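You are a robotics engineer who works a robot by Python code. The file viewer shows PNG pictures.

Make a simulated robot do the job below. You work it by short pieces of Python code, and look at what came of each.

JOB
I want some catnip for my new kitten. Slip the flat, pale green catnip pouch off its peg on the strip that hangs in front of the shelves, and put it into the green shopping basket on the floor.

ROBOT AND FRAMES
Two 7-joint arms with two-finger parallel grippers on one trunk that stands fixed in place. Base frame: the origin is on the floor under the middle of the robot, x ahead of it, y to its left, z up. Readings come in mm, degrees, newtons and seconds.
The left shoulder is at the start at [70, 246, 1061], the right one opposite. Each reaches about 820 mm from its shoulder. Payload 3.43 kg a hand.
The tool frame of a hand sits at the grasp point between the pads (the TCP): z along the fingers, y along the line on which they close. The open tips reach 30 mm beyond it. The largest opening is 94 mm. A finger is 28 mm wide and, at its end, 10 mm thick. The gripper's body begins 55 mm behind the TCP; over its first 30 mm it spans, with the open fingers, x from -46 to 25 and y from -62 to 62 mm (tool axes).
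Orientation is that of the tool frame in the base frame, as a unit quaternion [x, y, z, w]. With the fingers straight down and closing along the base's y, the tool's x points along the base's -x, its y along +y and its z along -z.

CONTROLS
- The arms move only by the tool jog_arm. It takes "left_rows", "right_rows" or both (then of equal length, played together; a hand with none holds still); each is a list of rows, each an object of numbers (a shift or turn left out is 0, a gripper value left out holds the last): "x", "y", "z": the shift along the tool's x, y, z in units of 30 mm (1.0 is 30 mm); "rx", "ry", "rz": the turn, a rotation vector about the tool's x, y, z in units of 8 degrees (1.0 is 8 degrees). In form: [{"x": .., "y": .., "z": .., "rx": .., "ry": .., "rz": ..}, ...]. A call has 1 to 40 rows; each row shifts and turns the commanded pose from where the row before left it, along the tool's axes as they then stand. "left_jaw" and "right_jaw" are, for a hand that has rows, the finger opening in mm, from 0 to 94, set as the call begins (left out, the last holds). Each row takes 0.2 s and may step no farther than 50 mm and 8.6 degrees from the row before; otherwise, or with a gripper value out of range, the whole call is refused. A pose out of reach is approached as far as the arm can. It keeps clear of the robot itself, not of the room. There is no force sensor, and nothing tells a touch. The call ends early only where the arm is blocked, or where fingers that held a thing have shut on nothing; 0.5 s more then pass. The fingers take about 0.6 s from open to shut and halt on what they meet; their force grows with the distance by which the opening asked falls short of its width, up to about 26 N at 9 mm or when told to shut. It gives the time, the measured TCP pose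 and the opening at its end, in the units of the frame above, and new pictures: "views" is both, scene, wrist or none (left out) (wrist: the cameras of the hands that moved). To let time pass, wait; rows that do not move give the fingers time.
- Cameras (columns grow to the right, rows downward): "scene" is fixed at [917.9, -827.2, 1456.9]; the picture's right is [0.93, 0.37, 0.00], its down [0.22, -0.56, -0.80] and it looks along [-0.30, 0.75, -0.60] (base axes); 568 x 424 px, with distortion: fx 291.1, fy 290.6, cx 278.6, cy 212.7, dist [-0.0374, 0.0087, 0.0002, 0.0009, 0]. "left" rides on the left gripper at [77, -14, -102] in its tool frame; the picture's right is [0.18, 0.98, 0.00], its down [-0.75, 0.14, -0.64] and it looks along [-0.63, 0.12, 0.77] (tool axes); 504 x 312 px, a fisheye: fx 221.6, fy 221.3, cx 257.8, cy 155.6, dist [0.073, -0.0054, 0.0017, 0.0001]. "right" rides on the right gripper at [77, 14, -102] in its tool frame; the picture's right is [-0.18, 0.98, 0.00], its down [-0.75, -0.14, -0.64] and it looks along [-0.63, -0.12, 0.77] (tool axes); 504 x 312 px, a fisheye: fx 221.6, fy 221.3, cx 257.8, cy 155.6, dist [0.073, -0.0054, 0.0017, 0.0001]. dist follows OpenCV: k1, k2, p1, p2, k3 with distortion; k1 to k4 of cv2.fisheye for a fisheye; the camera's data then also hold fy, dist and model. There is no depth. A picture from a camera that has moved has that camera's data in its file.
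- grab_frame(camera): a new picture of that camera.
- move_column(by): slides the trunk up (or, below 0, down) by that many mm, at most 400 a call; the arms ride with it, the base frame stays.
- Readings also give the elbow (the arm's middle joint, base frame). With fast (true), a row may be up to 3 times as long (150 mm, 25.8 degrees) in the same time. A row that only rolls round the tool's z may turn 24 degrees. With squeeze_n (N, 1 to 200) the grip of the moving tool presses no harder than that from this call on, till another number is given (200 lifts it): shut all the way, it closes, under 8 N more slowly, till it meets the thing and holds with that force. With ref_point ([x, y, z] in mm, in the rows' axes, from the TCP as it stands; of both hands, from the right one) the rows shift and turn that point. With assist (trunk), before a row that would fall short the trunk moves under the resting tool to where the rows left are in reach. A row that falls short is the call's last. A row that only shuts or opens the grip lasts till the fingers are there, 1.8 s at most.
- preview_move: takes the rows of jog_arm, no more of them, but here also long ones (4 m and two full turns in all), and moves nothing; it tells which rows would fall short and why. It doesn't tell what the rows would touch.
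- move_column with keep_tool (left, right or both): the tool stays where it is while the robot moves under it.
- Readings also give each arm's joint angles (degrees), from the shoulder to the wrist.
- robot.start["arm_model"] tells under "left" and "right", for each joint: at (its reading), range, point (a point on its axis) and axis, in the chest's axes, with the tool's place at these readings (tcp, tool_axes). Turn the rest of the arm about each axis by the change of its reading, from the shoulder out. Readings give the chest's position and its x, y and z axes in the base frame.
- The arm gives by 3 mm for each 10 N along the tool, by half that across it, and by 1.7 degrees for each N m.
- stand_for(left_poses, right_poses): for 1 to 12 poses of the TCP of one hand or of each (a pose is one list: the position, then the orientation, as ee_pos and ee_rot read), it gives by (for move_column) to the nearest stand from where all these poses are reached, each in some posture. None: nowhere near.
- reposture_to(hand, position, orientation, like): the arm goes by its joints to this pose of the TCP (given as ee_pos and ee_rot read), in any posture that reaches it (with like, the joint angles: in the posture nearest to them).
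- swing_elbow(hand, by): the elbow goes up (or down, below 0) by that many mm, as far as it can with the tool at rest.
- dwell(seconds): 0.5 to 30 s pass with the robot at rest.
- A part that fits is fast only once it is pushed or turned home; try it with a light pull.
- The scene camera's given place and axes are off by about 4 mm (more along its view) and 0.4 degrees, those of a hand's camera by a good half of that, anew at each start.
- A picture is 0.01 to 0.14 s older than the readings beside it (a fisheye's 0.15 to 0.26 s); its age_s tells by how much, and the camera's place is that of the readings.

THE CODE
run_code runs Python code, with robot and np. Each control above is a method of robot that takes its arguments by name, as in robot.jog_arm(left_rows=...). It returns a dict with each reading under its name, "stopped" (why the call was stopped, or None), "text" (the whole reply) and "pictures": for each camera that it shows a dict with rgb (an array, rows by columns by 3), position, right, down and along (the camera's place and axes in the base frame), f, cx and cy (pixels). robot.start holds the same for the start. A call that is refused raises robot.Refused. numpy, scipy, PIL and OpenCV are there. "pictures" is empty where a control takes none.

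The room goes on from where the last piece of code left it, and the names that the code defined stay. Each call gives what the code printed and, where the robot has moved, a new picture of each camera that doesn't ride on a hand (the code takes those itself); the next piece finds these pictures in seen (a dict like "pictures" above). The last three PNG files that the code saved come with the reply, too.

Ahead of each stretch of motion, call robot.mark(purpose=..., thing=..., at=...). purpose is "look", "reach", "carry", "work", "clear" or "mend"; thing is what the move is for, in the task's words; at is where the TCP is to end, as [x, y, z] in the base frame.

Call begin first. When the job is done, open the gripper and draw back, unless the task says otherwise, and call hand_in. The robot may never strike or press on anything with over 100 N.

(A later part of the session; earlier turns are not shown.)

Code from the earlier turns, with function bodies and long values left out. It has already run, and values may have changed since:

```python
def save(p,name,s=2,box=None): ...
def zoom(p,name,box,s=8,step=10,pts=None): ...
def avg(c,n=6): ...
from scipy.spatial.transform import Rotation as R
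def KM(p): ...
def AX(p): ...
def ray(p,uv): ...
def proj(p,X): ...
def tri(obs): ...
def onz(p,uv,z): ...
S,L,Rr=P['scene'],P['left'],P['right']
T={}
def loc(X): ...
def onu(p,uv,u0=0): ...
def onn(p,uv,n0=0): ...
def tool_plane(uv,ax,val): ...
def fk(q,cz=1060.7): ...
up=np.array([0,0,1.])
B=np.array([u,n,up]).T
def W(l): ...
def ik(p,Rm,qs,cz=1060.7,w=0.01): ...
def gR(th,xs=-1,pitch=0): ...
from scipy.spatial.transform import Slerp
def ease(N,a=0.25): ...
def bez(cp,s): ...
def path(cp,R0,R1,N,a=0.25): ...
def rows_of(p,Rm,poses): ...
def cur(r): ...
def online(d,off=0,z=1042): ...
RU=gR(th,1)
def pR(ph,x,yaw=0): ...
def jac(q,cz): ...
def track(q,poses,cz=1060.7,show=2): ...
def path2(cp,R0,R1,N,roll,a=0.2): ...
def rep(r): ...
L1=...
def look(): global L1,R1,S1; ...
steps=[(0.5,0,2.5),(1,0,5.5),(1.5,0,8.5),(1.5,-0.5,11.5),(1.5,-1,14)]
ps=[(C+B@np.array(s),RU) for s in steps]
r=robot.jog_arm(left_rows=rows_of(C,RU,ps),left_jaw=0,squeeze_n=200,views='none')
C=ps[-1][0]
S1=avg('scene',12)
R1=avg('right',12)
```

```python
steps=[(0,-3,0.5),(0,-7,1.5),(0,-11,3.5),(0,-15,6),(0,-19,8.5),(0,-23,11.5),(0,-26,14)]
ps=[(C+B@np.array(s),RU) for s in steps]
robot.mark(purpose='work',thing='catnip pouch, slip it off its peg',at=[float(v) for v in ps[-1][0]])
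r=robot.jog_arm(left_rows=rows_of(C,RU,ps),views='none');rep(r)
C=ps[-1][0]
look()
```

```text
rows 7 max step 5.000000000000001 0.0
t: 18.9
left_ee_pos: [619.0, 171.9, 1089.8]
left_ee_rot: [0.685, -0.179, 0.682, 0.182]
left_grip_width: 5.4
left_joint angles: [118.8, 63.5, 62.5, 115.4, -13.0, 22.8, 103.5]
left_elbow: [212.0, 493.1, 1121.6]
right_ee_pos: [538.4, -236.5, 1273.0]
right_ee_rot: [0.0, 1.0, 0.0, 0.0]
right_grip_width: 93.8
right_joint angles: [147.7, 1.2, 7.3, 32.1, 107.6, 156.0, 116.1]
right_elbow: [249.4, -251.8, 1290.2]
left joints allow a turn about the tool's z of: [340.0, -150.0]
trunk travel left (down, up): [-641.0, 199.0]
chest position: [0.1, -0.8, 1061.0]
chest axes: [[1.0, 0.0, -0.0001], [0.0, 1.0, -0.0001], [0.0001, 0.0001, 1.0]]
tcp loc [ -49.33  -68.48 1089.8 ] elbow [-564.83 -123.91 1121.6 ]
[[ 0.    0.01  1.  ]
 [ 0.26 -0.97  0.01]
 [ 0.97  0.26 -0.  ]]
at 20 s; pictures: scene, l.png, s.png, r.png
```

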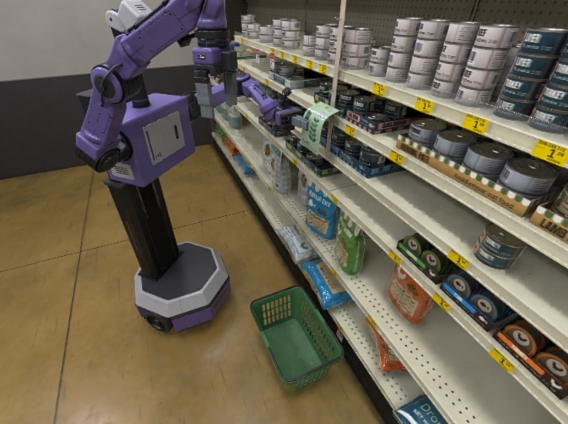

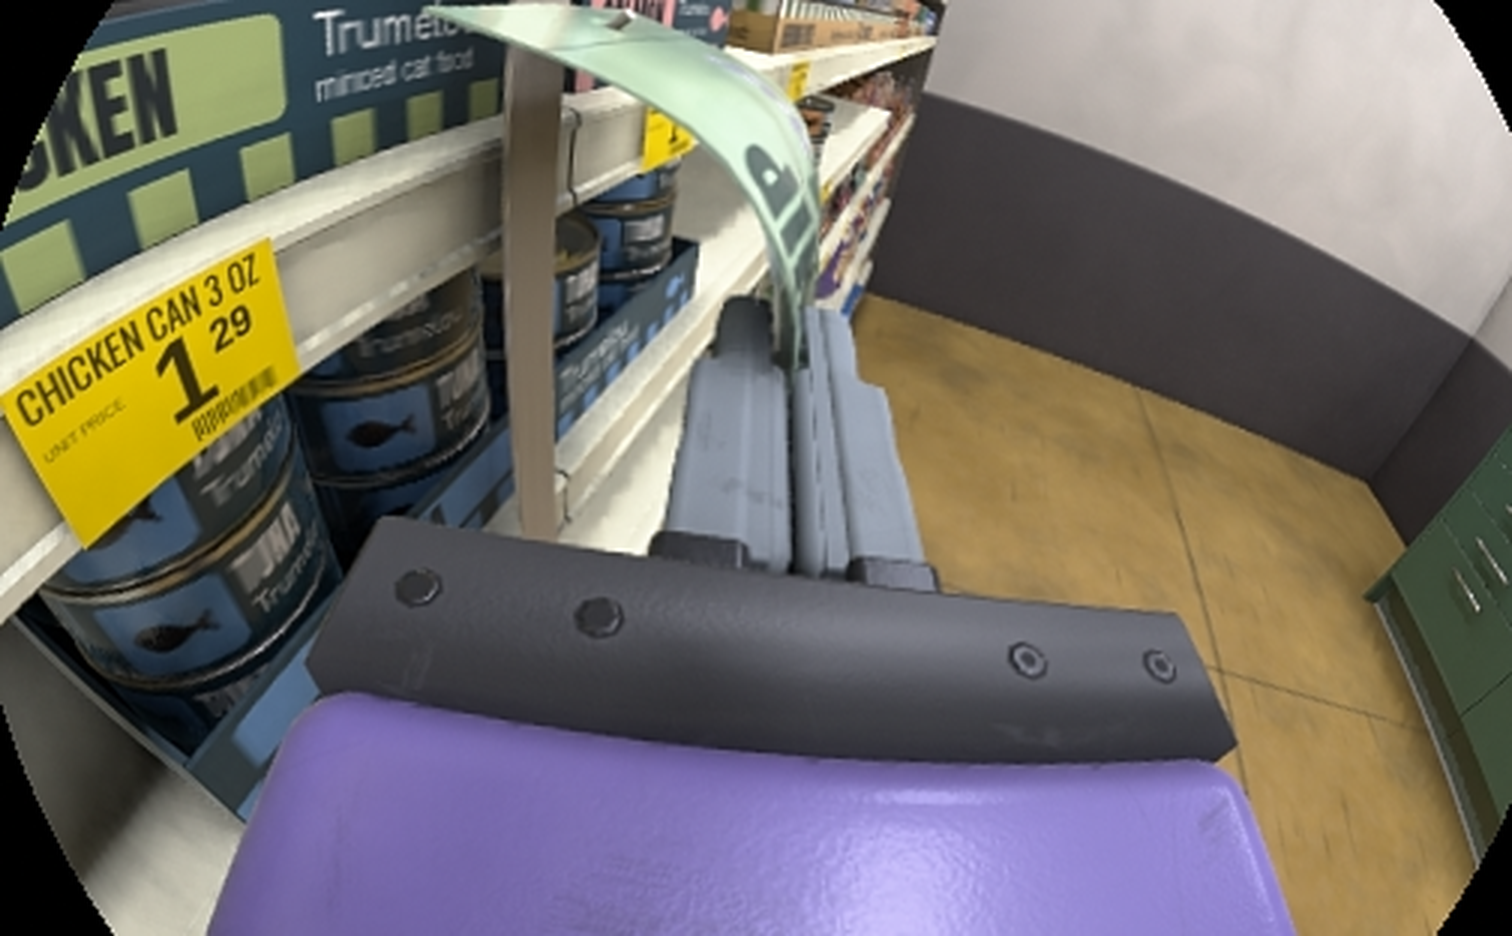

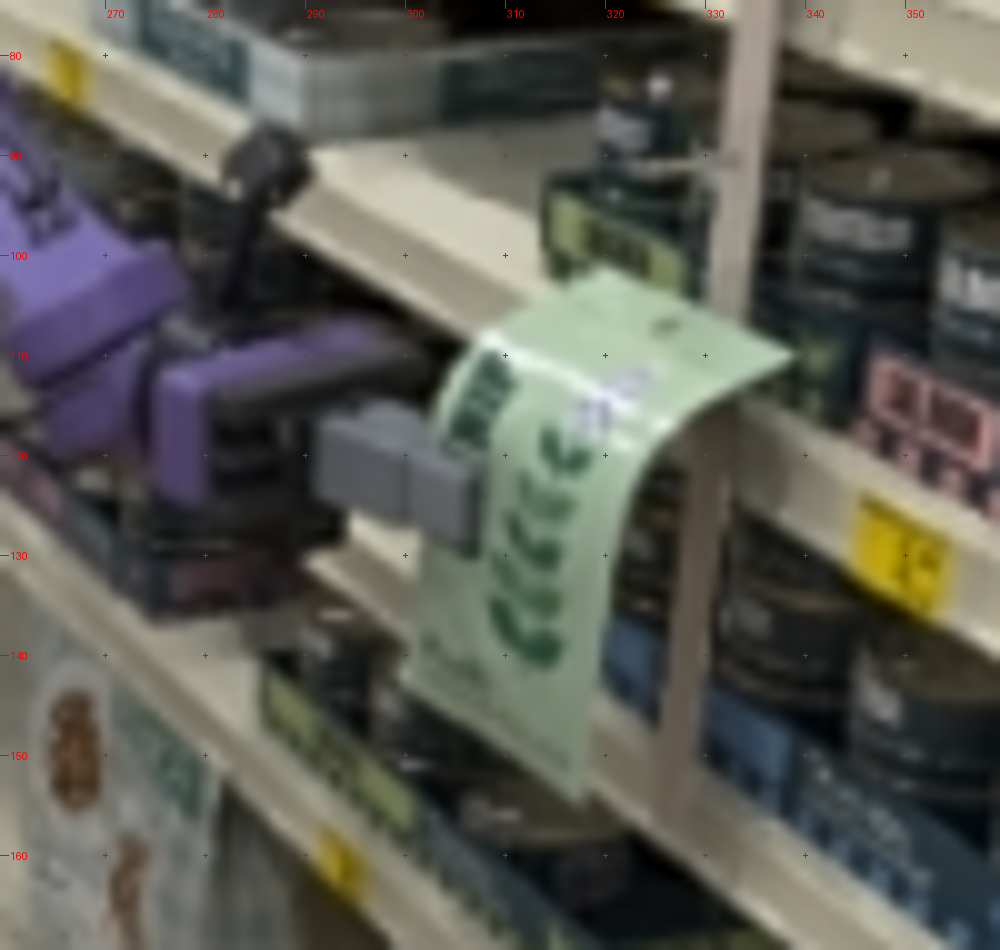

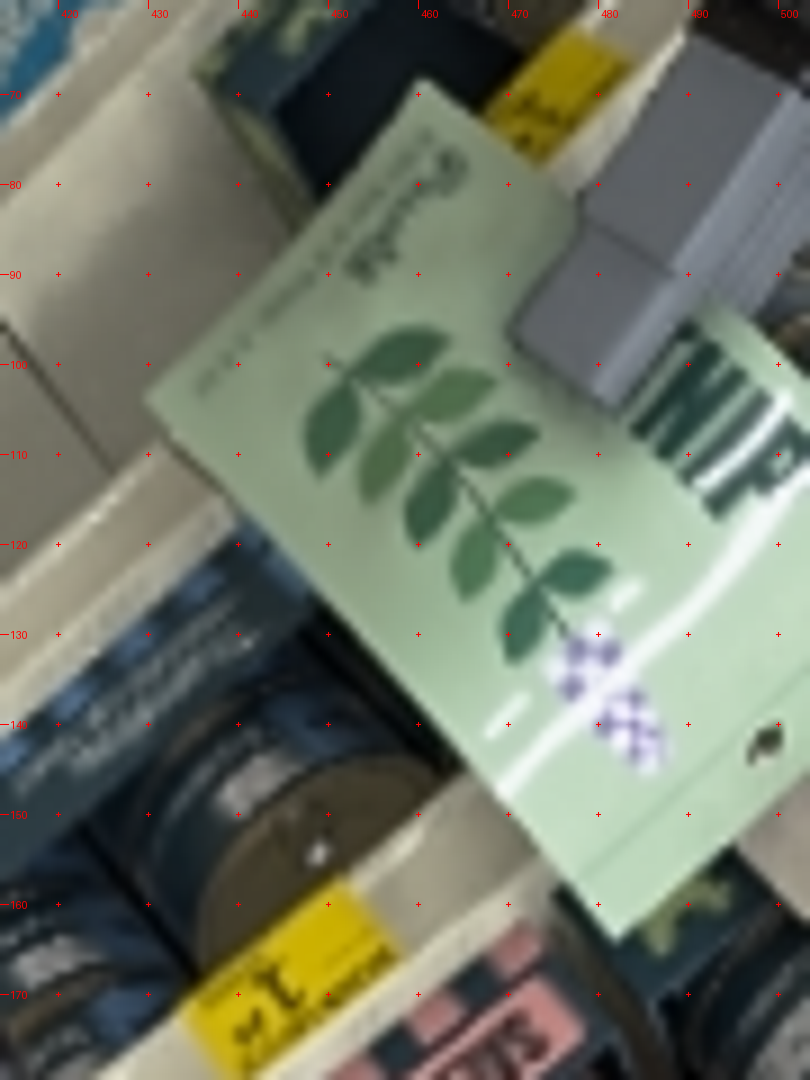

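```python
S1=avg('scene',12);R1=avg('right',12);L1=avg('left',12)
for nm,o in {'hole':[(S1,(326,107)),(R1,(498.6,142.3)),(L1,(207.5,6.5))],'TR':[(S1,(339,110)),(R1,(482,164))],'TL':[(S1,(319.7,101)),(L1,(141,3))]}.items():
    X,e=tri(o);print(nm,loc(X),e)
print(proj(L1,[T['tip'],W([0,-2,1149]),W([0,14,1149])]))
zoom(S1,'s.png',(300,90,345,125),24,5);zoom(R1,'r.png',(480,128,504,170),24,5);zoom(L1,'l.png',(165,0,245,45),16,5)
```

```text
hole [  -2.27   -9.98 1154.38] [-0.38 -0.16  0.81  0.93  0.09  0.44]
TR [  45.79   12.2  1152.64] [-0.23  0.53  0.24  0.26]
TL [ -57.73   -1.42 1158.13] [-0.05  0.26 -0.01 -0.04]
[[211.02   6.45]
 [197.94  13.12]
 [178.48  10.67]]
at 27 s; pictures: s.png, r.png, l.png
```

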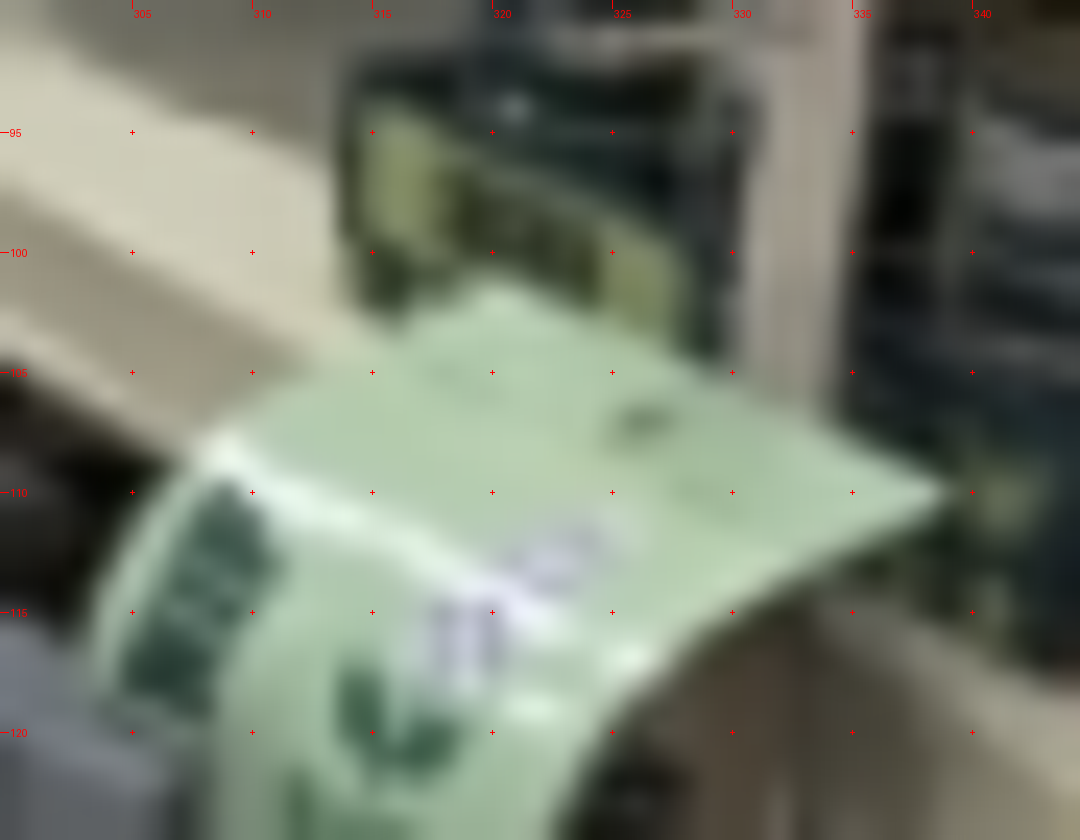

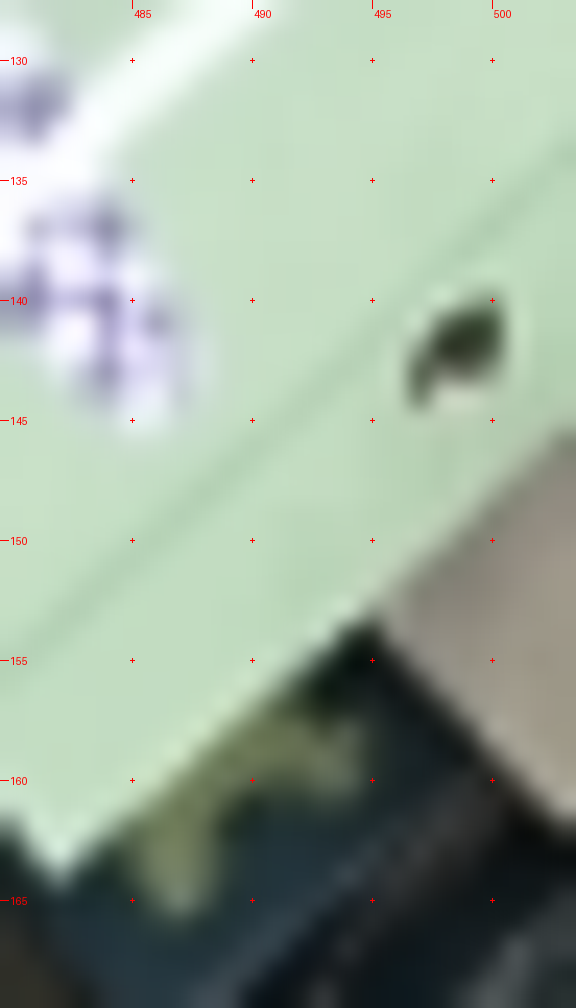

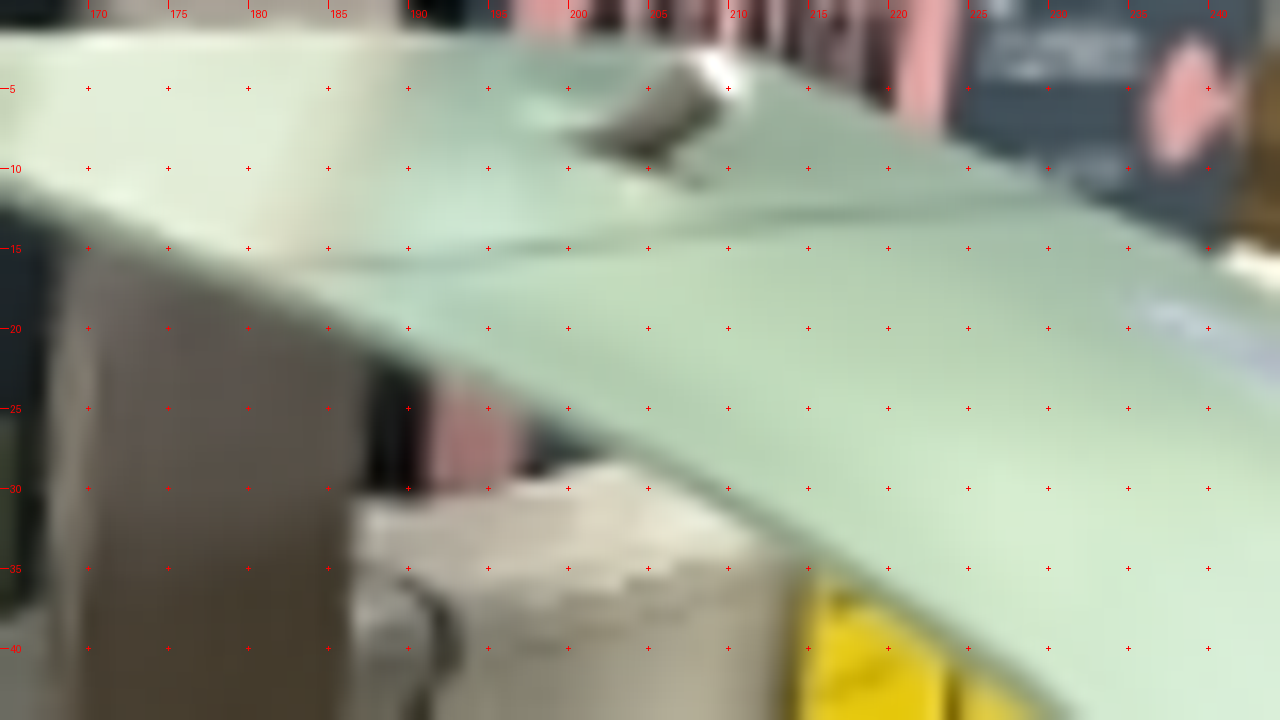

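```python
steps=[(0,-2,3),(0,-6,8),(0,-11,14),(0,-17,20),(0,-23,25.5),(0,-29,30)]
ps=[(C+B@np.array(s),RU) for s in steps]
robot.mark(purpose='work',thing='catnip pouch, slip it off its peg',at=[float(v) for v in ps[-1][0]])
r=robot.jog_arm(left_rows=rows_of(C,RU,ps),views='none');rep(r)
C=ps[-1][0]
look()
```

```text
rows 6 max step 8.485281374238598 0.0
t: 28.3
left_ee_pos: [598.7, 149.5, 1118.6]
left_ee_rot: [0.686, -0.177, 0.682, 0.181]
left_grip_width: 5.4
left_joint angles: [127.6, 61.6, 58.6, 119.2, -4.1, 26.9, 98.1]
left_elbow: [203.5, 485.8, 1146.0]
right_ee_pos: [538.4, -236.5, 1273.0]
right_ee_rot: [0.0, 1.0, 0.0, 0.0]
right_grip_width: 93.8
right_joint angles: [147.7, 1.2, 7.3, 32.1, 107.6, 156.0, 116.1]
right_elbow: [249.4, -251.8, 1290.2]
left joints allow a turn about the tool's z of: [300.0, -150.0]
trunk travel left (down, up): [-641.0, 199.0]
chest position: [0.1, -0.8, 1061.0]
chest axes: [[1.0, 0.0, -0.0001], [0.0, 1.0, -0.0001], [0.0001, 0.0001, 1.0]]
tcp loc [ -48.15  -98.69 1118.6 ] elbow [-565.8  -135.07 1146.  ]
[[ 0.    0.01  1.  ]
 [ 0.26 -0.97  0.01]
 [ 0.97  0.26 -0.  ]]
at 29 s; pictures: scene, l.png, s.png, r.png
```

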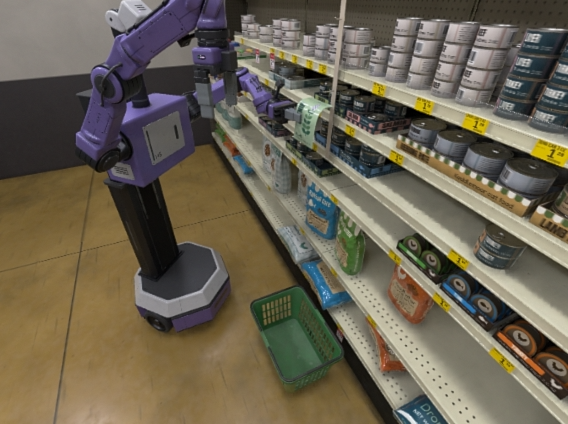

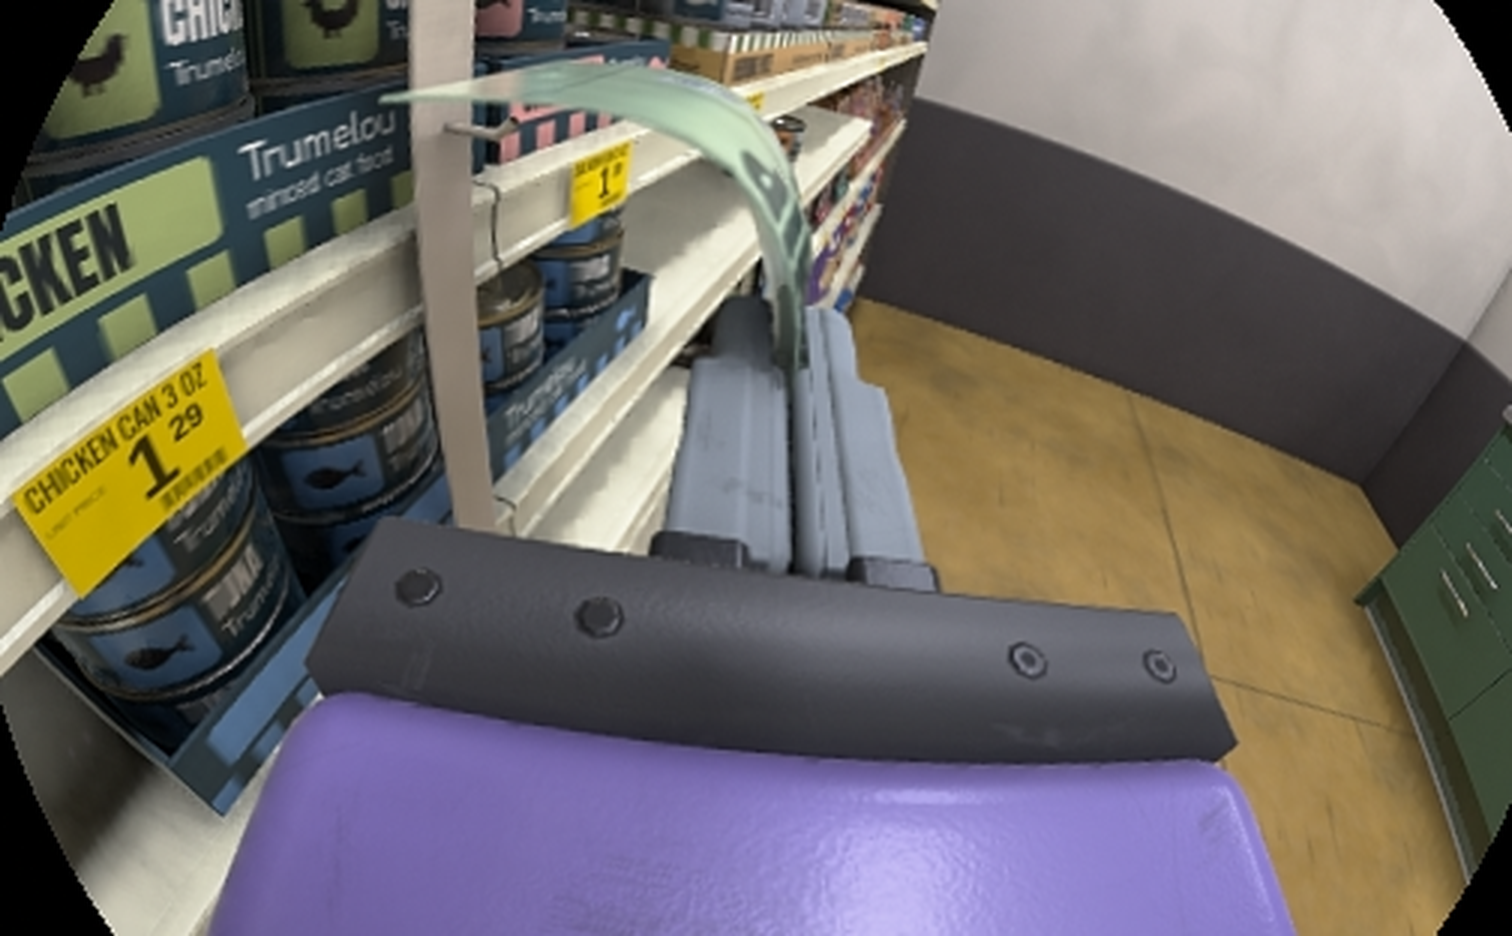

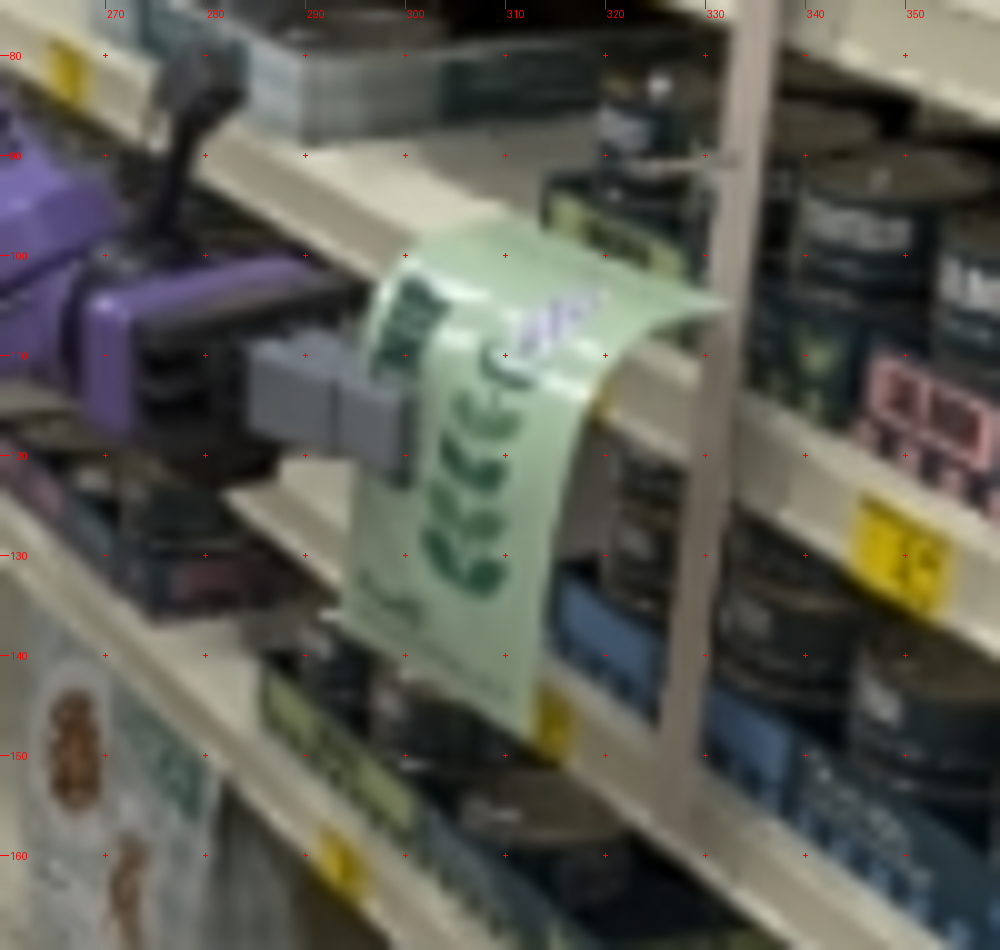

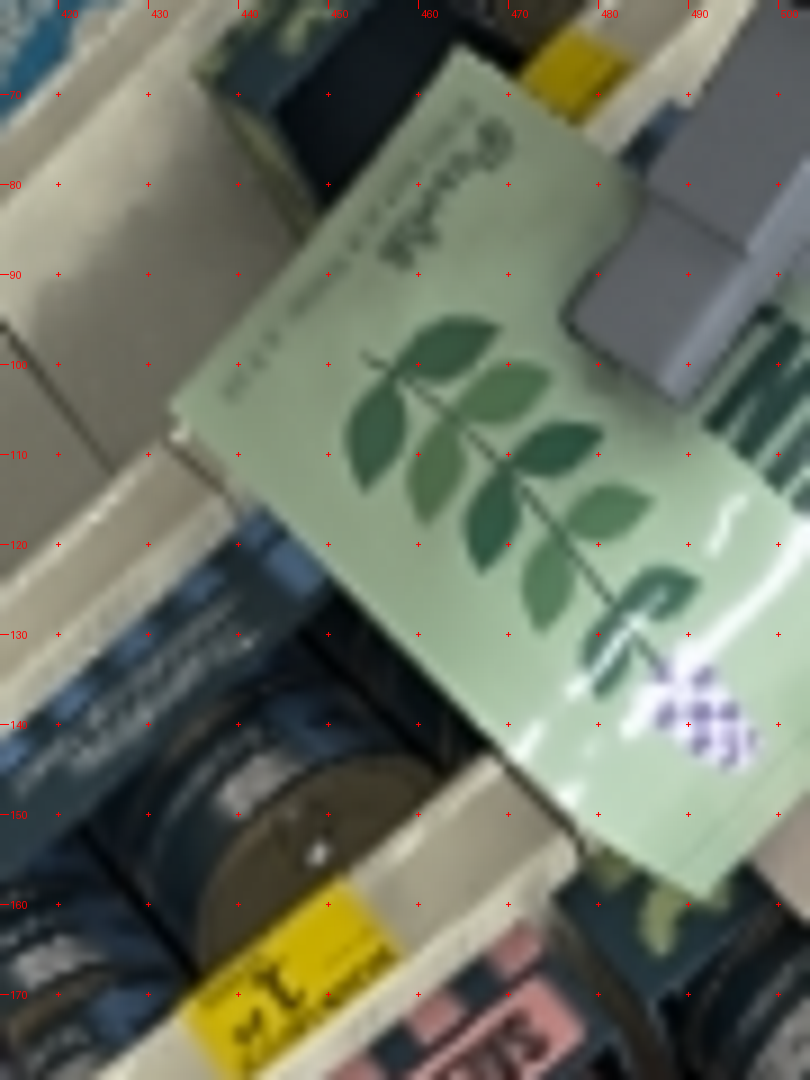

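```python
for o in [[(L,(167,34)),(Rr,(257,48))],[(L,(188,58)),(Rr,(283,64.5))],[(S,(294.5,318.3)),(Rr,(316.5,23))]]:
    X,e=tri(o);print('floor',loc(X),e)
print(loc(onz(Rr,(291,1),5)),loc(onz(S,(262,330.5),5)))
for uv in [(256,299),(275,291.5),(293,285)]: print('rim',loc(onz(S,uv,238)))
qn=np.array(r['left_joint angles'])
def pR2(ph,az,xaz):
    z=B@np.array([np.cos(np.radians(ph))*np.cos(np.radians(az)),np.cos(np.radians(ph))*np.sin(np.radians(az)),-np.sin(np.radians(ph))])
    x=B@np.array([np.cos(np.radians(xaz)),np.sin(np.radians(xaz)),0]);x=x-up*(x@z)/z[2];x/=np.linalg.norm(x)
    return np.array([x,np.cross(z,x),z]).T
for (ut,nt,zt,ph,az,xaz,dz) in [(130,-215,125,70,15,0,610),(135,-215,115,72,30,-35,620),(135,-210,110,72,15,-75,620)]:
    Rp=pR2(ph,az,xaz);E=W([ut,nt,zt+dz])
    print('---',ut,nt,zt,ph,az,xaz,[loc(W([ut,nt,zt])+Rp@c).round(0) for c in ([-88,0,93],[105,0,107],[60,-75,100])])
    ps=path([C,W([-20,-230,1110]),W([ut-20,nt-10,zt+dz+170]),E],RU,Rp,16)
    q=track(qn,ps,show=2)
    a,b,js,ax=fk(q,1061-dz)
    w=loc(js[5]);f=B.T@ax[4];t=(-5-w[0])/f[0];print('forearm over rim',w+f*t,'wrist',w,'ax6',B.T@ax[5])
    print(robot.preview_move(left_rows=rows_of(C,RU,ps))['text'])
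```

```text
floor [ 358.37 -296.82   23.54] [-0.07  0.95 -0.17 -0.93]
floor [ 357.99 -103.62   18.38] [-0.02  0.22 -0.03 -0.21]
floor [  37.58 -103.65   20.62] [ 0.77 -0.31 -0.6  -0.61]
[  26.81 -289.81    5.  ] [  24.36 -298.24    5.  ]
rim [ -14.65 -306.41  238.  ]
rim [ -18.67 -200.54  238.  ]
rim [-18.91 -97.12 238.  ]
--- 130 -215 125 70 15 0 [array([  78., -207.,    8.]), array([ 264., -206.,   59.]), array([ 217., -131.,   57.])]
2 [133.  58.  54. 121.   4.  28.  94.] 0.0 el [-557. -137. 1167.] wr [-225. -166. 1129.] cam [-138. -130. 1200.]
4 [141.  47.  48. 121.  19.  30.  89.] 0.0 el [-526. -155. 1213.] wr [-202. -202. 1138.] cam [-104. -167. 1194.]
6 [143.  33.  45. 117.  33.  28.  86.] 0.0 el [-469. -180. 1250.] wr [-160. -229. 1127.] cam [ -53. -196. 1162.]
8 [140.  17.  40. 108.  51.  21.  81.] 0.0 el [-398. -215. 1264.] wr [-108. -243. 1096.] cam [   5. -212. 1110.]
10 [135.  -0.  33.  94.  92.  12.  54.] 0.0 el [-321. -257. 1248.] wr [ -50. -246. 1050.] cam [  64. -217. 1041.]
12 [115.  -2.  41.  76. 104.  30.  21.] 0.0 el [-281. -231. 1165.] wr [   7. -242.  992.] cam [ 118. -216.  961.]
14 [100.  -8.  43.  55. 109.  43.  -0.] 0.1 el [-248. -245. 1088.] wr [  51. -235.  937.] cam [ 156. -212.  888.]
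16 [ 93. -12.  43.  43. 110.  50.  -9.] 0.1 el [-237. -261. 1052.] wr [  67. -232.  914.] cam [ 168. -210.  858.]
forearm over rim [  -5.   -233.42  341.7 ] wrist [  67.12 -231.84  303.85] ax6 [-0.32  0.81  0.49]
rows 16 max step 43.026848642060756 5.56512499805219
every row is in reach
--- 135 -215 115 72 30 -35 [array([  88., -151.,   15.]), array([ 249., -258.,   28.]), array([ 249., -173.,   49.])]
2 [134.  58.  54. 120.   3.  27.  93.] 0.0 el [-558. -137. 1167.] wr [-226. -163. 1129.] cam [-138. -131. 1200.]
4 [143.  47.  45. 120.  18.  24.  87.] 0.0 el [-528. -159. 1219.] wr [-203. -193. 1139.] cam [-102. -171. 1195.]
6 [147.  30.  39. 115.  31.  17.  84.] 0.0 el [-466. -196. 1266.] wr [-160. -216. 1130.] cam [ -48. -205. 1164.]
8 [146.   9.  31. 106.  44.   6.  85.] 0.0 el [-384. -252. 1286.] wr [-105. -230. 1101.] cam [  13. -229. 1110.]
10 [141. -16.  19.  91.  52. -11.  96.] 0.0 el [-293. -327. 1259.] wr [ -42. -237. 1055.] cam [  74. -245. 1039.]
12 [125. -22.  16.  72.  10. -23. 138.] 0.1 el [-244. -319. 1189.] wr [  20. -240.  997.] cam [ 129. -255.  955.]
14 [105. -22.  19.  48. -13. -42. 155.] 0.0 el [-223. -300. 1100.] wr [  67. -243.  940.] cam [ 166. -261.  879.]
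16 [ 93. -22.  25.  33. -22. -54. 158.] 0.0 el [-220. -301. 1047.] wr [  84. -244.  916.] cam [ 177. -263.  846.]
forearm over rim [  -5.   -256.89  342.97] wrist [  84.16 -244.35  296.02] ax6 [-0.28 -0.91  0.3 ]
rows 16 max step 43.159736042660406 6.850409647048123
every row is in reach
--- 135 -210 110 72 15 -75 [array([ 140., -118.,   22.]), array([ 194., -303.,    8.]), array([ 249., -241.,   38.])]
2 [133.  59.  54. 120.   1.  24.  93.] 0.1 el [-560. -136. 1163.] wr [-227. -158. 1127.] cam [-139. -130. 1199.]
4 [141.  49.  46. 119.  11.  17.  87.] 0.0 el [-533. -152. 1207.] wr [-207. -177. 1133.] cam [-105. -171. 1192.]
6 [143.  34.  39. 113.  16.   8.  86.] 0.1 el [-477. -177. 1247.] wr [-165. -190. 1122.] cam [ -55. -208. 1158.]
8 [140.  18.  35. 103.  17.  -2.  86.] 0.0 el [-401. -208. 1259.] wr [-110. -197. 1093.] cam [   1. -236. 1102.]
10 [133.   1.  29.  89.  17. -13.  88.] 0.0 el [-321. -245. 1237.] wr [ -47. -203. 1048.] cam [  56. -257. 1028.]
12 [121. -15.  20.  70.  16. -26.  93.] 0.0 el [-254. -282. 1178.] wr [  15. -210.  991.] cam [ 102. -273.  942.]
14 [104. -22.  14.  47.   5. -41. 102.] 0.0 el [-223. -297. 1095.] wr [  62. -220.  935.] cam [ 130. -285.  864.]
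16 [ 93. -22.  19.  32.  -8. -51. 108.] 0.0 el [-221. -298. 1045.] wr [  78. -225.  911.] cam [ 137. -289.  831.]
forearm over rim [  -5.   -242.54  336.8 ] wrist [  78.31 -225.19  291.02] ax6 [-0.18 -0.9   0.4 ]
rows 16 max step 43.55056893287088 8.610297016085148
every row is in reach
at 29 s; pictures: scene
```

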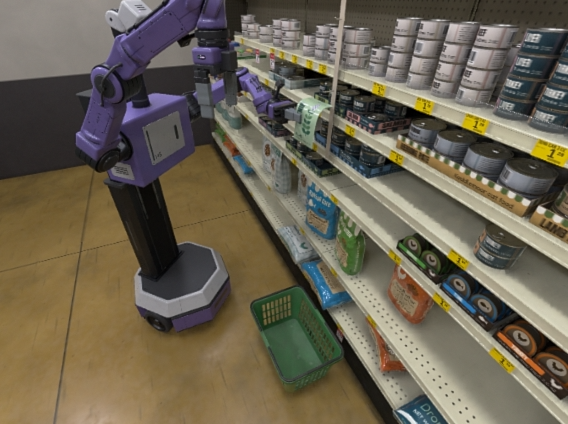

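```python
def path3(cp,R0,R1,N,a=0.25,k=1.5):
    sl=Slerp([0,1],R.from_matrix([R0,R1]))
    return [(bez(cp,s),sl(1-(1-min(s,1))**k).as_matrix()) for s in ease(N,a)]
for (ut,nt,zt,ph,az,xaz,dz) in [(135,-212,125,72,25,-10,615),(135,-212,122,72,25,-25,615)]:
    Rp=pR2(ph,az,xaz);E=W([ut,nt,zt+dz])
    print('---',ut,nt,zt,ph,az,xaz,[loc(W([ut,nt,zt])+Rp@c).round(0) for c in ([-88,0,93],[105,0,107],[60,-75,100])])
    ps=path3([C,W([-20,-190,1110]),W([ut-20,nt-5,zt+dz+170]),E],RU,Rp,17,k=1.6)
    q=track(qn,ps,show=2)
    a,b,js,ax=fk(q,1061-dz)
    w=loc(js[5]);f=B.T@ax[4];t=(-5-w[0])/f[0];print('forearm over rim',w+f*t,'wrist',w,'ax6',B.T@ax[5])
    print('pouch max n',[round(loc(p+Rm@[60,-80,100])[1]) for p,Rm in ps])
    print(robot.preview_move(left_rows=rows_of(C,RU,ps))['text'])
```

```text
--- 135 -212 125 72 25 -10 [array([  77., -185.,   14.]), array([ 265., -216.,   50.]), array([ 230., -136.,   58.])]
2 [137.  57.  51. 119.   8.  25.  92.] 0.0 el [-558. -141. 1176.] wr [-225. -157. 1135.] cam [-136. -123. 1204.]
4 [152.  41.  37. 117.  33.  17.  86.] 0.0 el [-524. -184. 1253.] wr [-201. -178. 1160.] cam [ -97. -148. 1206.]
6 [160.  11.  23. 110.  58.  -2.  92.] 0.1 el [-437. -282. 1321.] wr [-152. -200. 1164.] cam [ -38. -175. 1182.]
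8 [158. -14.  14. 100.  61. -21. 112.] 0.0 el [-343. -364. 1308.] wr [ -92. -216. 1142.] cam [  24. -196. 1133.]
10 [146. -22.  13.  86.  39. -27. 139.] 0.1 el [-289. -360. 1264.] wr [ -29. -228. 1098.] cam [  83. -211. 1067.]
12 [128. -22.  16.  70.  10. -35. 164.] 0.1 el [-251. -325. 1204.] wr [  27. -235. 1038.] cam [ 134. -220.  990.]
14 [111. -22.  15.  54.  -0. -43. 171.] 16.4 el [-228. -303. 1131.] wr [  57. -225.  972.] cam [ 159. -213.  914.]
16 [102. -22.  13.  44.  -3. -46. 171.] 27.7 el [-222. -296. 1086.] wr [  64. -215.  930.] cam [ 164. -204.  869.]
17 [100. -22.  13.  42.  -3. -46. 171.] 28.8 el [-222. -295. 1077.] wr [  65. -214.  922.] cam [ 165. -203.  861.]
forearm over rim [  -5.   -232.7   353.25] wrist [  65.   -214.39  307.34] ax6 [-0.13 -0.92  0.37]
pouch max n [0, -10, -24, -42, -59, -74, -87, -99, -108, -116, -122, -127, -129, -131, -131, -131, -131]
rows 17 max step 40.42469376203161 7.843933916073638
every row is in reach
--- 135 -212 122 72 25 -25 [array([  83., -163.,   16.]), array([ 258., -241.,   42.]), array([ 244., -156.,   57.])]
2 [137.  57.  51. 119.   8.  24.  92.] 0.0 el [-559. -141. 1175.] wr [-226. -155. 1135.] cam [-136. -123. 1204.]
4 [152.  41.  35. 116.  31.  14.  86.] 0.0 el [-524. -185. 1254.] wr [-202. -172. 1159.] cam [ -97. -150. 1206.]
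6 [159.  14.  23. 109.  47.  -4.  94.] 0.2 el [-442. -271. 1316.] wr [-154. -192. 1163.] cam [ -38. -180. 1181.]
8 [156.  -9.  17.  99.  50. -19. 108.] 0.1 el [-354. -337. 1308.] wr [ -93. -209. 1141.] cam [  25. -205. 1131.]
10 [145. -22.  12.  86.  43. -29. 123.] 0.0 el [-287. -359. 1263.] wr [ -30. -222. 1096.] cam [  83. -224. 1063.]
12 [128. -22.  15.  70.  12. -35. 148.] 0.0 el [-250. -324. 1202.] wr [  27. -232. 1035.] cam [ 133. -237.  985.]
14 [109. -22.  18.  50.  -6. -45. 161.] 0.1 el [-225. -302. 1120.] wr [  67. -237.  968.] cam [ 167. -244.  907.]
16 [ 96. -22.  21.  37. -15. -51. 165.] 0.0 el [-220. -299. 1062.] wr [  80. -237.  926.] cam [ 179. -245.  861.]
17 [ 94. -22.  22.  34. -16. -52. 165.] 0.0 el [-220. -299. 1051.] wr [  82. -237.  918.] cam [ 180. -245.  853.]
forearm over rim [  -5.   -251.33  349.84] wrist [  81.8  -236.8   303.01] ax6 [-0.24 -0.91  0.33]
pouch max n [0, -12, -28, -48, -68, -86, -101, -114, -125, -134, -141, -146, -150, -152, -152, -152, -152]
rows 17 max step 40.6716849144665 8.409658234473914
every row is in reach
at 29 s; pictures: scene
```

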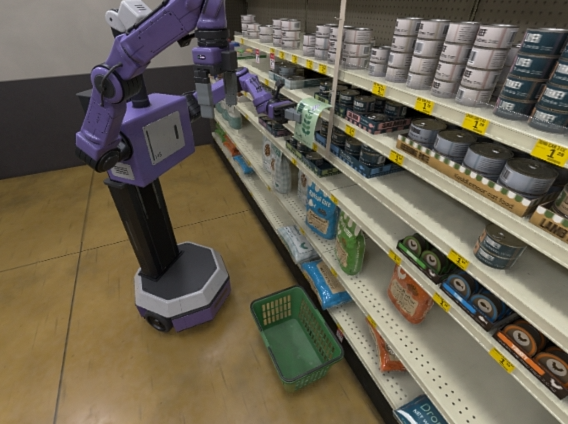

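```python
def path3(cp,R0,R1,N,a=0.25,k=1.5):
    sl=Slerp([0,1],R.from_matrix([R0,R1]))
    return [(bez(cp,s),sl(min(s,1)**k).as_matrix()) for s in ease(N,a)]
for (ut,nt,zt,ph,az,xaz,dz,k) in [(135,-212,125,72,20,-10,615,1.4),(135,-212,122,72,25,-25,615,1.4),(135,-212,122,72,25,-25,615,1.8)]:
    Rp=pR2(ph,az,xaz);E=W([ut,nt,zt+dz])
    print('---',ut,nt,zt,ph,az,xaz,[loc(W([ut,nt,zt])+Rp@c).round(0) for c in ([-88,0,93],[105,0,107],[60,-75,100])])
    ps=path3([C,W([-20,-215,1105]),W([ut-30,nt-5,zt+dz+150]),E],RU,Rp,18,k=k)
    q=track(qn,ps,show=2)
    a,b,js,ax=fk(q,1061-dz)
    w=loc(js[5]);f=B.T@ax[4];t=(-5-w[0])/f[0];print('forearm over rim',w+f*t,'wrist',w,'ax6',B.T@ax[5])
    print('pouch max n',[round(loc(p+Rm@[60,-80,100])[1]) for p,Rm in ps])
    print(robot.preview_move(left_rows=rows_of(C,RU,ps))['text'])
```

```text
--- 135 -212 125 72 20 -10 [array([  79., -187.,   13.]), array([ 266., -218.,   52.]), array([ 231., -138.,   57.])]
2 [128.  60.  58. 121.  -3.  30.  97.] 0.0 el [-559. -132. 1152.] wr [-226. -162. 1119.] cam [-143. -126. 1195.]
4 [131.  55.  55. 122.   1.  33.  94.] 0.0 el [-539. -135. 1172.] wr [-212. -190. 1117.] cam [-123. -155. 1186.]
6 [132.  45.  52. 121.   9.  35.  91.] 0.0 el [-499. -142. 1196.] wr [-184. -215. 1104.] cam [ -86. -183. 1161.]
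8 [131.  33.  49. 115.  18.  33.  89.] 0.0 el [-446. -157. 1214.] wr [-145. -230. 1082.] cam [ -38. -202. 1121.]
10 [130.  19.  44. 105.  33.  25.  85.] 0.0 el [-382. -186. 1224.] wr [ -98. -237. 1051.] cam [  16. -213. 1070.]
12 [131.  -5.  28.  91.  66.   7.  78.] 0.0 el [-299. -264. 1230.] wr [ -43. -238. 1014.] cam [  73. -218. 1008.]
14 [122. -22.  15.  72.  11. -18. 155.] 0.0 el [-240. -314. 1176.] wr [  16. -236.  972.] cam [ 128. -221.  940.]
16 [106. -22.  15.  50.  -4. -38. 171.] 5.3 el [-224. -299. 1105.] wr [  58. -229.  937.] cam [ 163. -218.  884.]
18 [ 99. -22.  14.  41.  -3. -47. 171.] 18.8 el [-222. -296. 1072.] wr [  68. -218.  921.] cam [ 169. -209.  861.]
forearm over rim [  -5.   -235.89  353.23] wrist [  68.2  -217.96  306.76] ax6 [-0.13 -0.91  0.39]
pouch max n [0, -10, -25, -42, -59, -74, -87, -98, -107, -114, -120, -124, -127, -130, -131, -132, -133, -133]
rows 18 max step 37.456589795061845 6.802632272902518
every row is in reach
--- 135 -212 122 72 25 -25 [array([  83., -163.,   16.]), array([ 258., -241.,   42.]), array([ 244., -156.,   57.])]
2 [128.  60.  58. 121.  -4.  29.  97.] 0.0 el [-559. -132. 1152.] wr [-226. -161. 1119.] cam [-143. -126. 1195.]
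4 [131.  55.  55. 122.   1.  32.  93.] 0.0 el [-540. -135. 1171.] wr [-213. -188. 1117.] cam [-123. -155. 1186.]
6 [132.  45.  52. 120.   8.  33.  90.] 0.0 el [-500. -143. 1196.] wr [-185. -211. 1104.] cam [ -85. -185. 1160.]
8 [132.  33.  48. 115.  17.  29.  87.] 0.0 el [-447. -159. 1216.] wr [-146. -225. 1081.] cam [ -37. -205. 1120.]
10 [131.  18.  41. 105.  30.  21.  84.] 0.0 el [-380. -192. 1230.] wr [ -99. -231. 1050.] cam [  17. -219. 1068.]
12 [132.  -7.  26.  91.  53.   2.  86.] 0.0 el [-295. -273. 1232.] wr [ -43. -233. 1013.] cam [  74. -229. 1005.]
14 [121. -22.  14.  71.  12. -18. 142.] 0.0 el [-239. -313. 1173.] wr [  16. -234.  970.] cam [ 129. -237.  935.]
16 [104. -22.  17.  49.  -9. -39. 161.] 0.0 el [-223. -299. 1099.] wr [  63. -236.  934.] cam [ 166. -242.  878.]
18 [ 94. -22.  22.  34. -16. -52. 165.] 0.0 el [-220. -299. 1051.] wr [  82. -237.  918.] cam [ 180. -245.  853.]
forearm over rim [  -5.   -251.33  349.84] wrist [  81.8  -236.8   303.02] ax6 [-0.24 -0.91  0.33]
pouch max n [0, -10, -25, -44, -63, -79, -93, -106, -116, -125, -132, -138, -143, -147, -149, -151, -151, -152]
rows 18 max step 37.708410220247345 7.347447161610869
every row is in reach
--- 135 -212 122 72 25 -25 [array([  83., -163.,   16.]), array([ 258., -241.,   42.]), array([ 244., -156.,   57.])]
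2 [127.  60.  59. 121.  -5.  30.  98.] 0.0 el [-559. -131. 1149.] wr [-226. -162. 1117.] cam [-144. -126. 1194.]
4 [127.  56.  58. 123.  -5.  35.  96.] 0.0 el [-539. -130. 1159.] wr [-212. -190. 1108.] cam [-127. -156. 1181.]
6 [126.  48.  57. 122.  -3.  39.  94.] 0.1 el [-501. -131. 1172.] wr [-187. -215. 1087.] cam [ -94. -185. 1153.]
8 [124.  38.  54. 116.   2.  37.  92.] 0.0 el [-452. -139. 1183.] wr [-153. -229. 1061.] cam [ -49. -205. 1112.]
10 [123.  25.  48. 107.  14.  30.  88.] 0.1 el [-394. -161. 1193.] wr [-109. -234. 1031.] cam [   3. -218. 1062.]
12 [124.   6.  37.  94.  36.  16.  84.] 0.1 el [-320. -215. 1205.] wr [ -56. -235.  998.] cam [  61. -227. 1003.]
14 [122. -22.  14.  74.  25. -12. 128.] 0.0 el [-240. -314. 1177.] wr [   6. -234.  963.] cam [ 121. -235.  936.]
16 [105. -22.  17.  50.  -8. -37. 160.] 0.0 el [-223. -299. 1103.] wr [  59. -235.  932.] cam [ 164. -241.  878.]
18 [ 94. -22.  22.  34. -16. -52. 165.] 0.1 el [-220. -299. 1051.] wr [  82. -237.  918.] cam [ 180. -245.  853.]
forearm over rim [  -5.   -251.32  349.85] wrist [  81.78 -236.79  303.02] ax6 [-0.24 -0.91  0.33]
pouch max n [0, -10, -24, -42, -60, -76, -89, -101, -112, -120, -128, -135, -140, -145, -148, -150, -151, -152]
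rows 18 max step 37.708410220247345 8.698165068011477
every row is in reach
at 29 s; pictures: scene
```

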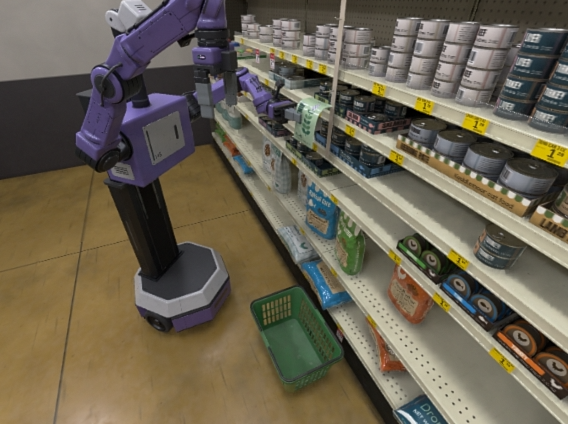

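```python
import time
def trackall(q,poses):
    out=[q]
    for pz in poses: out.append(track(out[-1],[pz],show=0))
    return np.array(out)
t0=time.time();res=[]
for (ph,az,xaz) in [(72,20,0),(72,20,-12),(72,35,0),(74,25,10)]:
  for k in (0.8,1.0):
    for c1 in ([-20,-230,1110],[30,-220,1120],[40,-170,1120]):
        Rp=pR2(ph,az,xaz);E=W([132,-212,740])
        ps=path3([C,W(c1),W([125,-220,930]),E],RU,Rp,18,k=k)
        Q=trackall(qn,ps)
        print(ph,az,xaz,k,c1,'minq6',Q[:,5].min().round(),'maxd',np.abs(np.diff(Q,axis=0)).max().round(),Q[-1].round())
print(time.time()-t0)
```

```text
72 20 0 0.8 [-20, -230, 1110] minq6 -41.0 maxd 24.0 [104. -22.   8.  50.   8. -41. 171.]
72 20 0 0.8 [30, -220, 1120] minq6 -41.0 maxd 21.0 [104. -22.   8.  50.   8. -41. 171.]
72 20 0 0.8 [40, -170, 1120] minq6 -41.0 maxd 20.0 [104. -22.   8.  50.   8. -41. 171.]
72 20 0 1.0 [-20, -230, 1110] minq6 11.0 maxd 22.0 [ 92. -14.  43.  37. 110.  55. -13.]
72 20 0 1.0 [30, -220, 1120] minq6 11.0 maxd 27.0 [ 92. -15.  42.  37. 112.  55. -13.]
72 20 0 1.0 [40, -170, 1120] minq6 -41.0 maxd 28.0 [104. -22.   8.  50.   8. -41. 171.]
72 20 -12 0.8 [-20, -230, 1110] minq6 -47.0 maxd 21.0 [ 98. -22.  16.  40.  -6. -47. 171.]
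72 20 -12 0.8 [30, -220, 1120] minq6 -47.0 maxd 18.0 [ 98. -22.  16.  40.  -6. -47. 171.]
72 20 -12 0.8 [40, -170, 1120] minq6 -47.0 maxd 18.0 [ 98. -22.  16.  40.  -6. -47. 171.]
72 20 -12 1.0 [-20, -230, 1110] minq6 -47.0 maxd 26.0 [ 98. -22.  16.  40.  -6. -47. 171.]
72 20 -12 1.0 [30, -220, 1120] minq6 -47.0 maxd 27.0 [ 98. -22.  16.  40.  -6. -47. 171.]
72 20 -12 1.0 [40, -170, 1120] minq6 -47.0 maxd 22.0 [ 98. -22.  16.  40.  -6. -47. 171.]
72 35 0 0.8 [-20, -230, 1110] minq6 8.0 maxd 22.0 [ 92. -18.  38.  35. 111.  58. -11.]
72 35 0 0.8 [30, -220, 1120] minq6 -40.0 maxd 26.0 [106. -22.   5.  53.   7. -40. 171.]
72 35 0 0.8 [40, -170, 1120] minq6 -40.0 maxd 23.0 [106. -22.   5.  53.   7. -40. 171.]
72 35 0 1.0 [-20, -230, 1110] minq6 19.0 maxd 16.0 [ 91. -17.  40.  35. 107.  59. -11.]
72 35 0 1.0 [30, -220, 1120] minq6 16.0 maxd 18.0 [ 91. -17.  39.  35. 108.  58. -11.]
72 35 0 1.0 [40, -170, 1120] minq6 -40.0 maxd 35.0 [106. -22.   5.  53.   7. -40. 171.]
74 25 10 0.8 [-20, -230, 1110] minq6 16.0 maxd 17.0 [ 90. -17.  42.  32. 111.  60.  -7.]
74 25 10 0.8 [30, -220, 1120] minq6 12.0 maxd 20.0 [ 90. -17.  41.  32. 112.  60.  -7.]
74 25 10 0.8 [40, -170, 1120] minq6 -38.0 maxd 22.0 [109. -22.   4.  58.  18. -38. 171.]
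74 25 10 1.0 [-20, -230, 1110] minq6 23.0 maxd 14.0 [ 89. -16.  44.  32. 107.  61.  -7.]
74 25 10 1.0 [30, -220, 1120] minq6 19.0 maxd 15.0 [ 89. -16.  43.  32. 108.  61.  -7.]
74 25 10 1.0 [40, -170, 1120] minq6 8.0 maxd 25.0 [ 90. -17.  40.  32. 112.  60.  -7.]
2.593705177307129
at 29 s; pictures: none, as the robot has not moved
```

```python
Rp=pR2(72,35,0);E=W([132,-217,745])
ps=path3([C,W([-20,-240,1105]),W([122,-222,930]),E],RU,Rp,18,k=1.0)
rows=rows_of(C,RU,ps)
t=robot.preview_move(left_rows=rows)['text'];print(t)
if t.startswith('every'):
    robot.mark(purpose='carry',thing='catnip pouch, into the green shopping basket',at=[float(v) for v in W([132,-217,125])])
    r=robot.jog_arm(left_rows=rows,views='none');rep(r);C=E
    if r['stopped'] is None and r['left_grip_width']>3 and np.linalg.norm(cur(r)[0]-E)<8:
        r=robot.move_column(by=-400);rep(r)
def look2():
    global L1,S1,R1
    L1=avg('left',3);S1=avg('scene',3);R1=avg('right',3)
    save(L1,'l.png',3);zoom(S1,'s.png',(190,190,370,400),6);save(R1,'r.png',3)
look2()
```

```text
rows 18 max step 38.26921929058093 5.240196177416841
every row is in reach
t: 33.3
left_ee_pos: [644.4, -63.0, 746.8]
left_ee_rot: [0.919, -0.363, 0.152, -0.032]
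left_grip_width: 5.4
left_joint angles: [92.3, -17.2, 41.4, 36.4, 105.6, 59.2, -9.7]
left_elbow: [340.7, 143.0, 1049.0]
right_ee_pos: [538.5, -236.7, 1273.0]
right_ee_rot: [0.0, 1.0, 0.0, 0.0]
right_grip_width: 93.8
right_joint angles: [147.5, 1.1, 7.0, 31.6, 107.1, 156.8, 115.3]
right_elbow: [248.1, -247.1, 1289.3]
left joints allow a turn about the tool's z of: [160.0, -180.0]
trunk travel left (down, up): [-641.0, 199.0]
chest position: [0.2, -1.1, 1060.2]
chest axes: [[1.0, 0.0, -0.0001], [0.0, 1.0, 0.0002], [0.0001, -0.0002, 1.0]]
tcp loc [ 133.21 -218.49  746.8 ] elbow [-227.88 -283.9  1049.  ]
[[ 0.97 -0.    0.26]
 [ 0.04 -0.98 -0.17]
 [ 0.25  0.17 -0.95]]
t: 38.8
left_ee_pos: [645.1, -62.9, 348.0]
left_ee_rot: [0.919, -0.363, 0.152, -0.032]
left_grip_width: 5.4
left_joint angles: [92.6, -17.6, 40.0, 36.4, 107.5, 58.7, -9.9]
left_elbow: [339.5, 142.2, 652.0]
right_ee_pos: [537.9, -235.1, 873.5]
right_ee_rot: [0.0, 1.0, 0.0, 0.001]
right_grip_width: 93.8
right_joint angles: [147.8, 1.3, 7.5, 32.1, 107.2, 156.2, 116.1]
right_elbow: [250.1, -250.5, 889.3]
trunk travel left (down, up): [-241.0, 599.0]
chest position: [-0.5, -1.1, 662.0]
chest axes: [[1.0, 0.0, -0.0002], [0.0, 1.0, 0.0001], [0.0002, -0.0001, 1.0]]
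tcp loc [ 133.64 -217.93  348.  ] elbow [-228.18 -285.31  652.  ]
[[ 0.97 -0.    0.26]
 [ 0.04 -0.98 -0.17]
 [ 0.25  0.17 -0.95]]
at 39 s; pictures: scene, l.png, s.png, r.png
```

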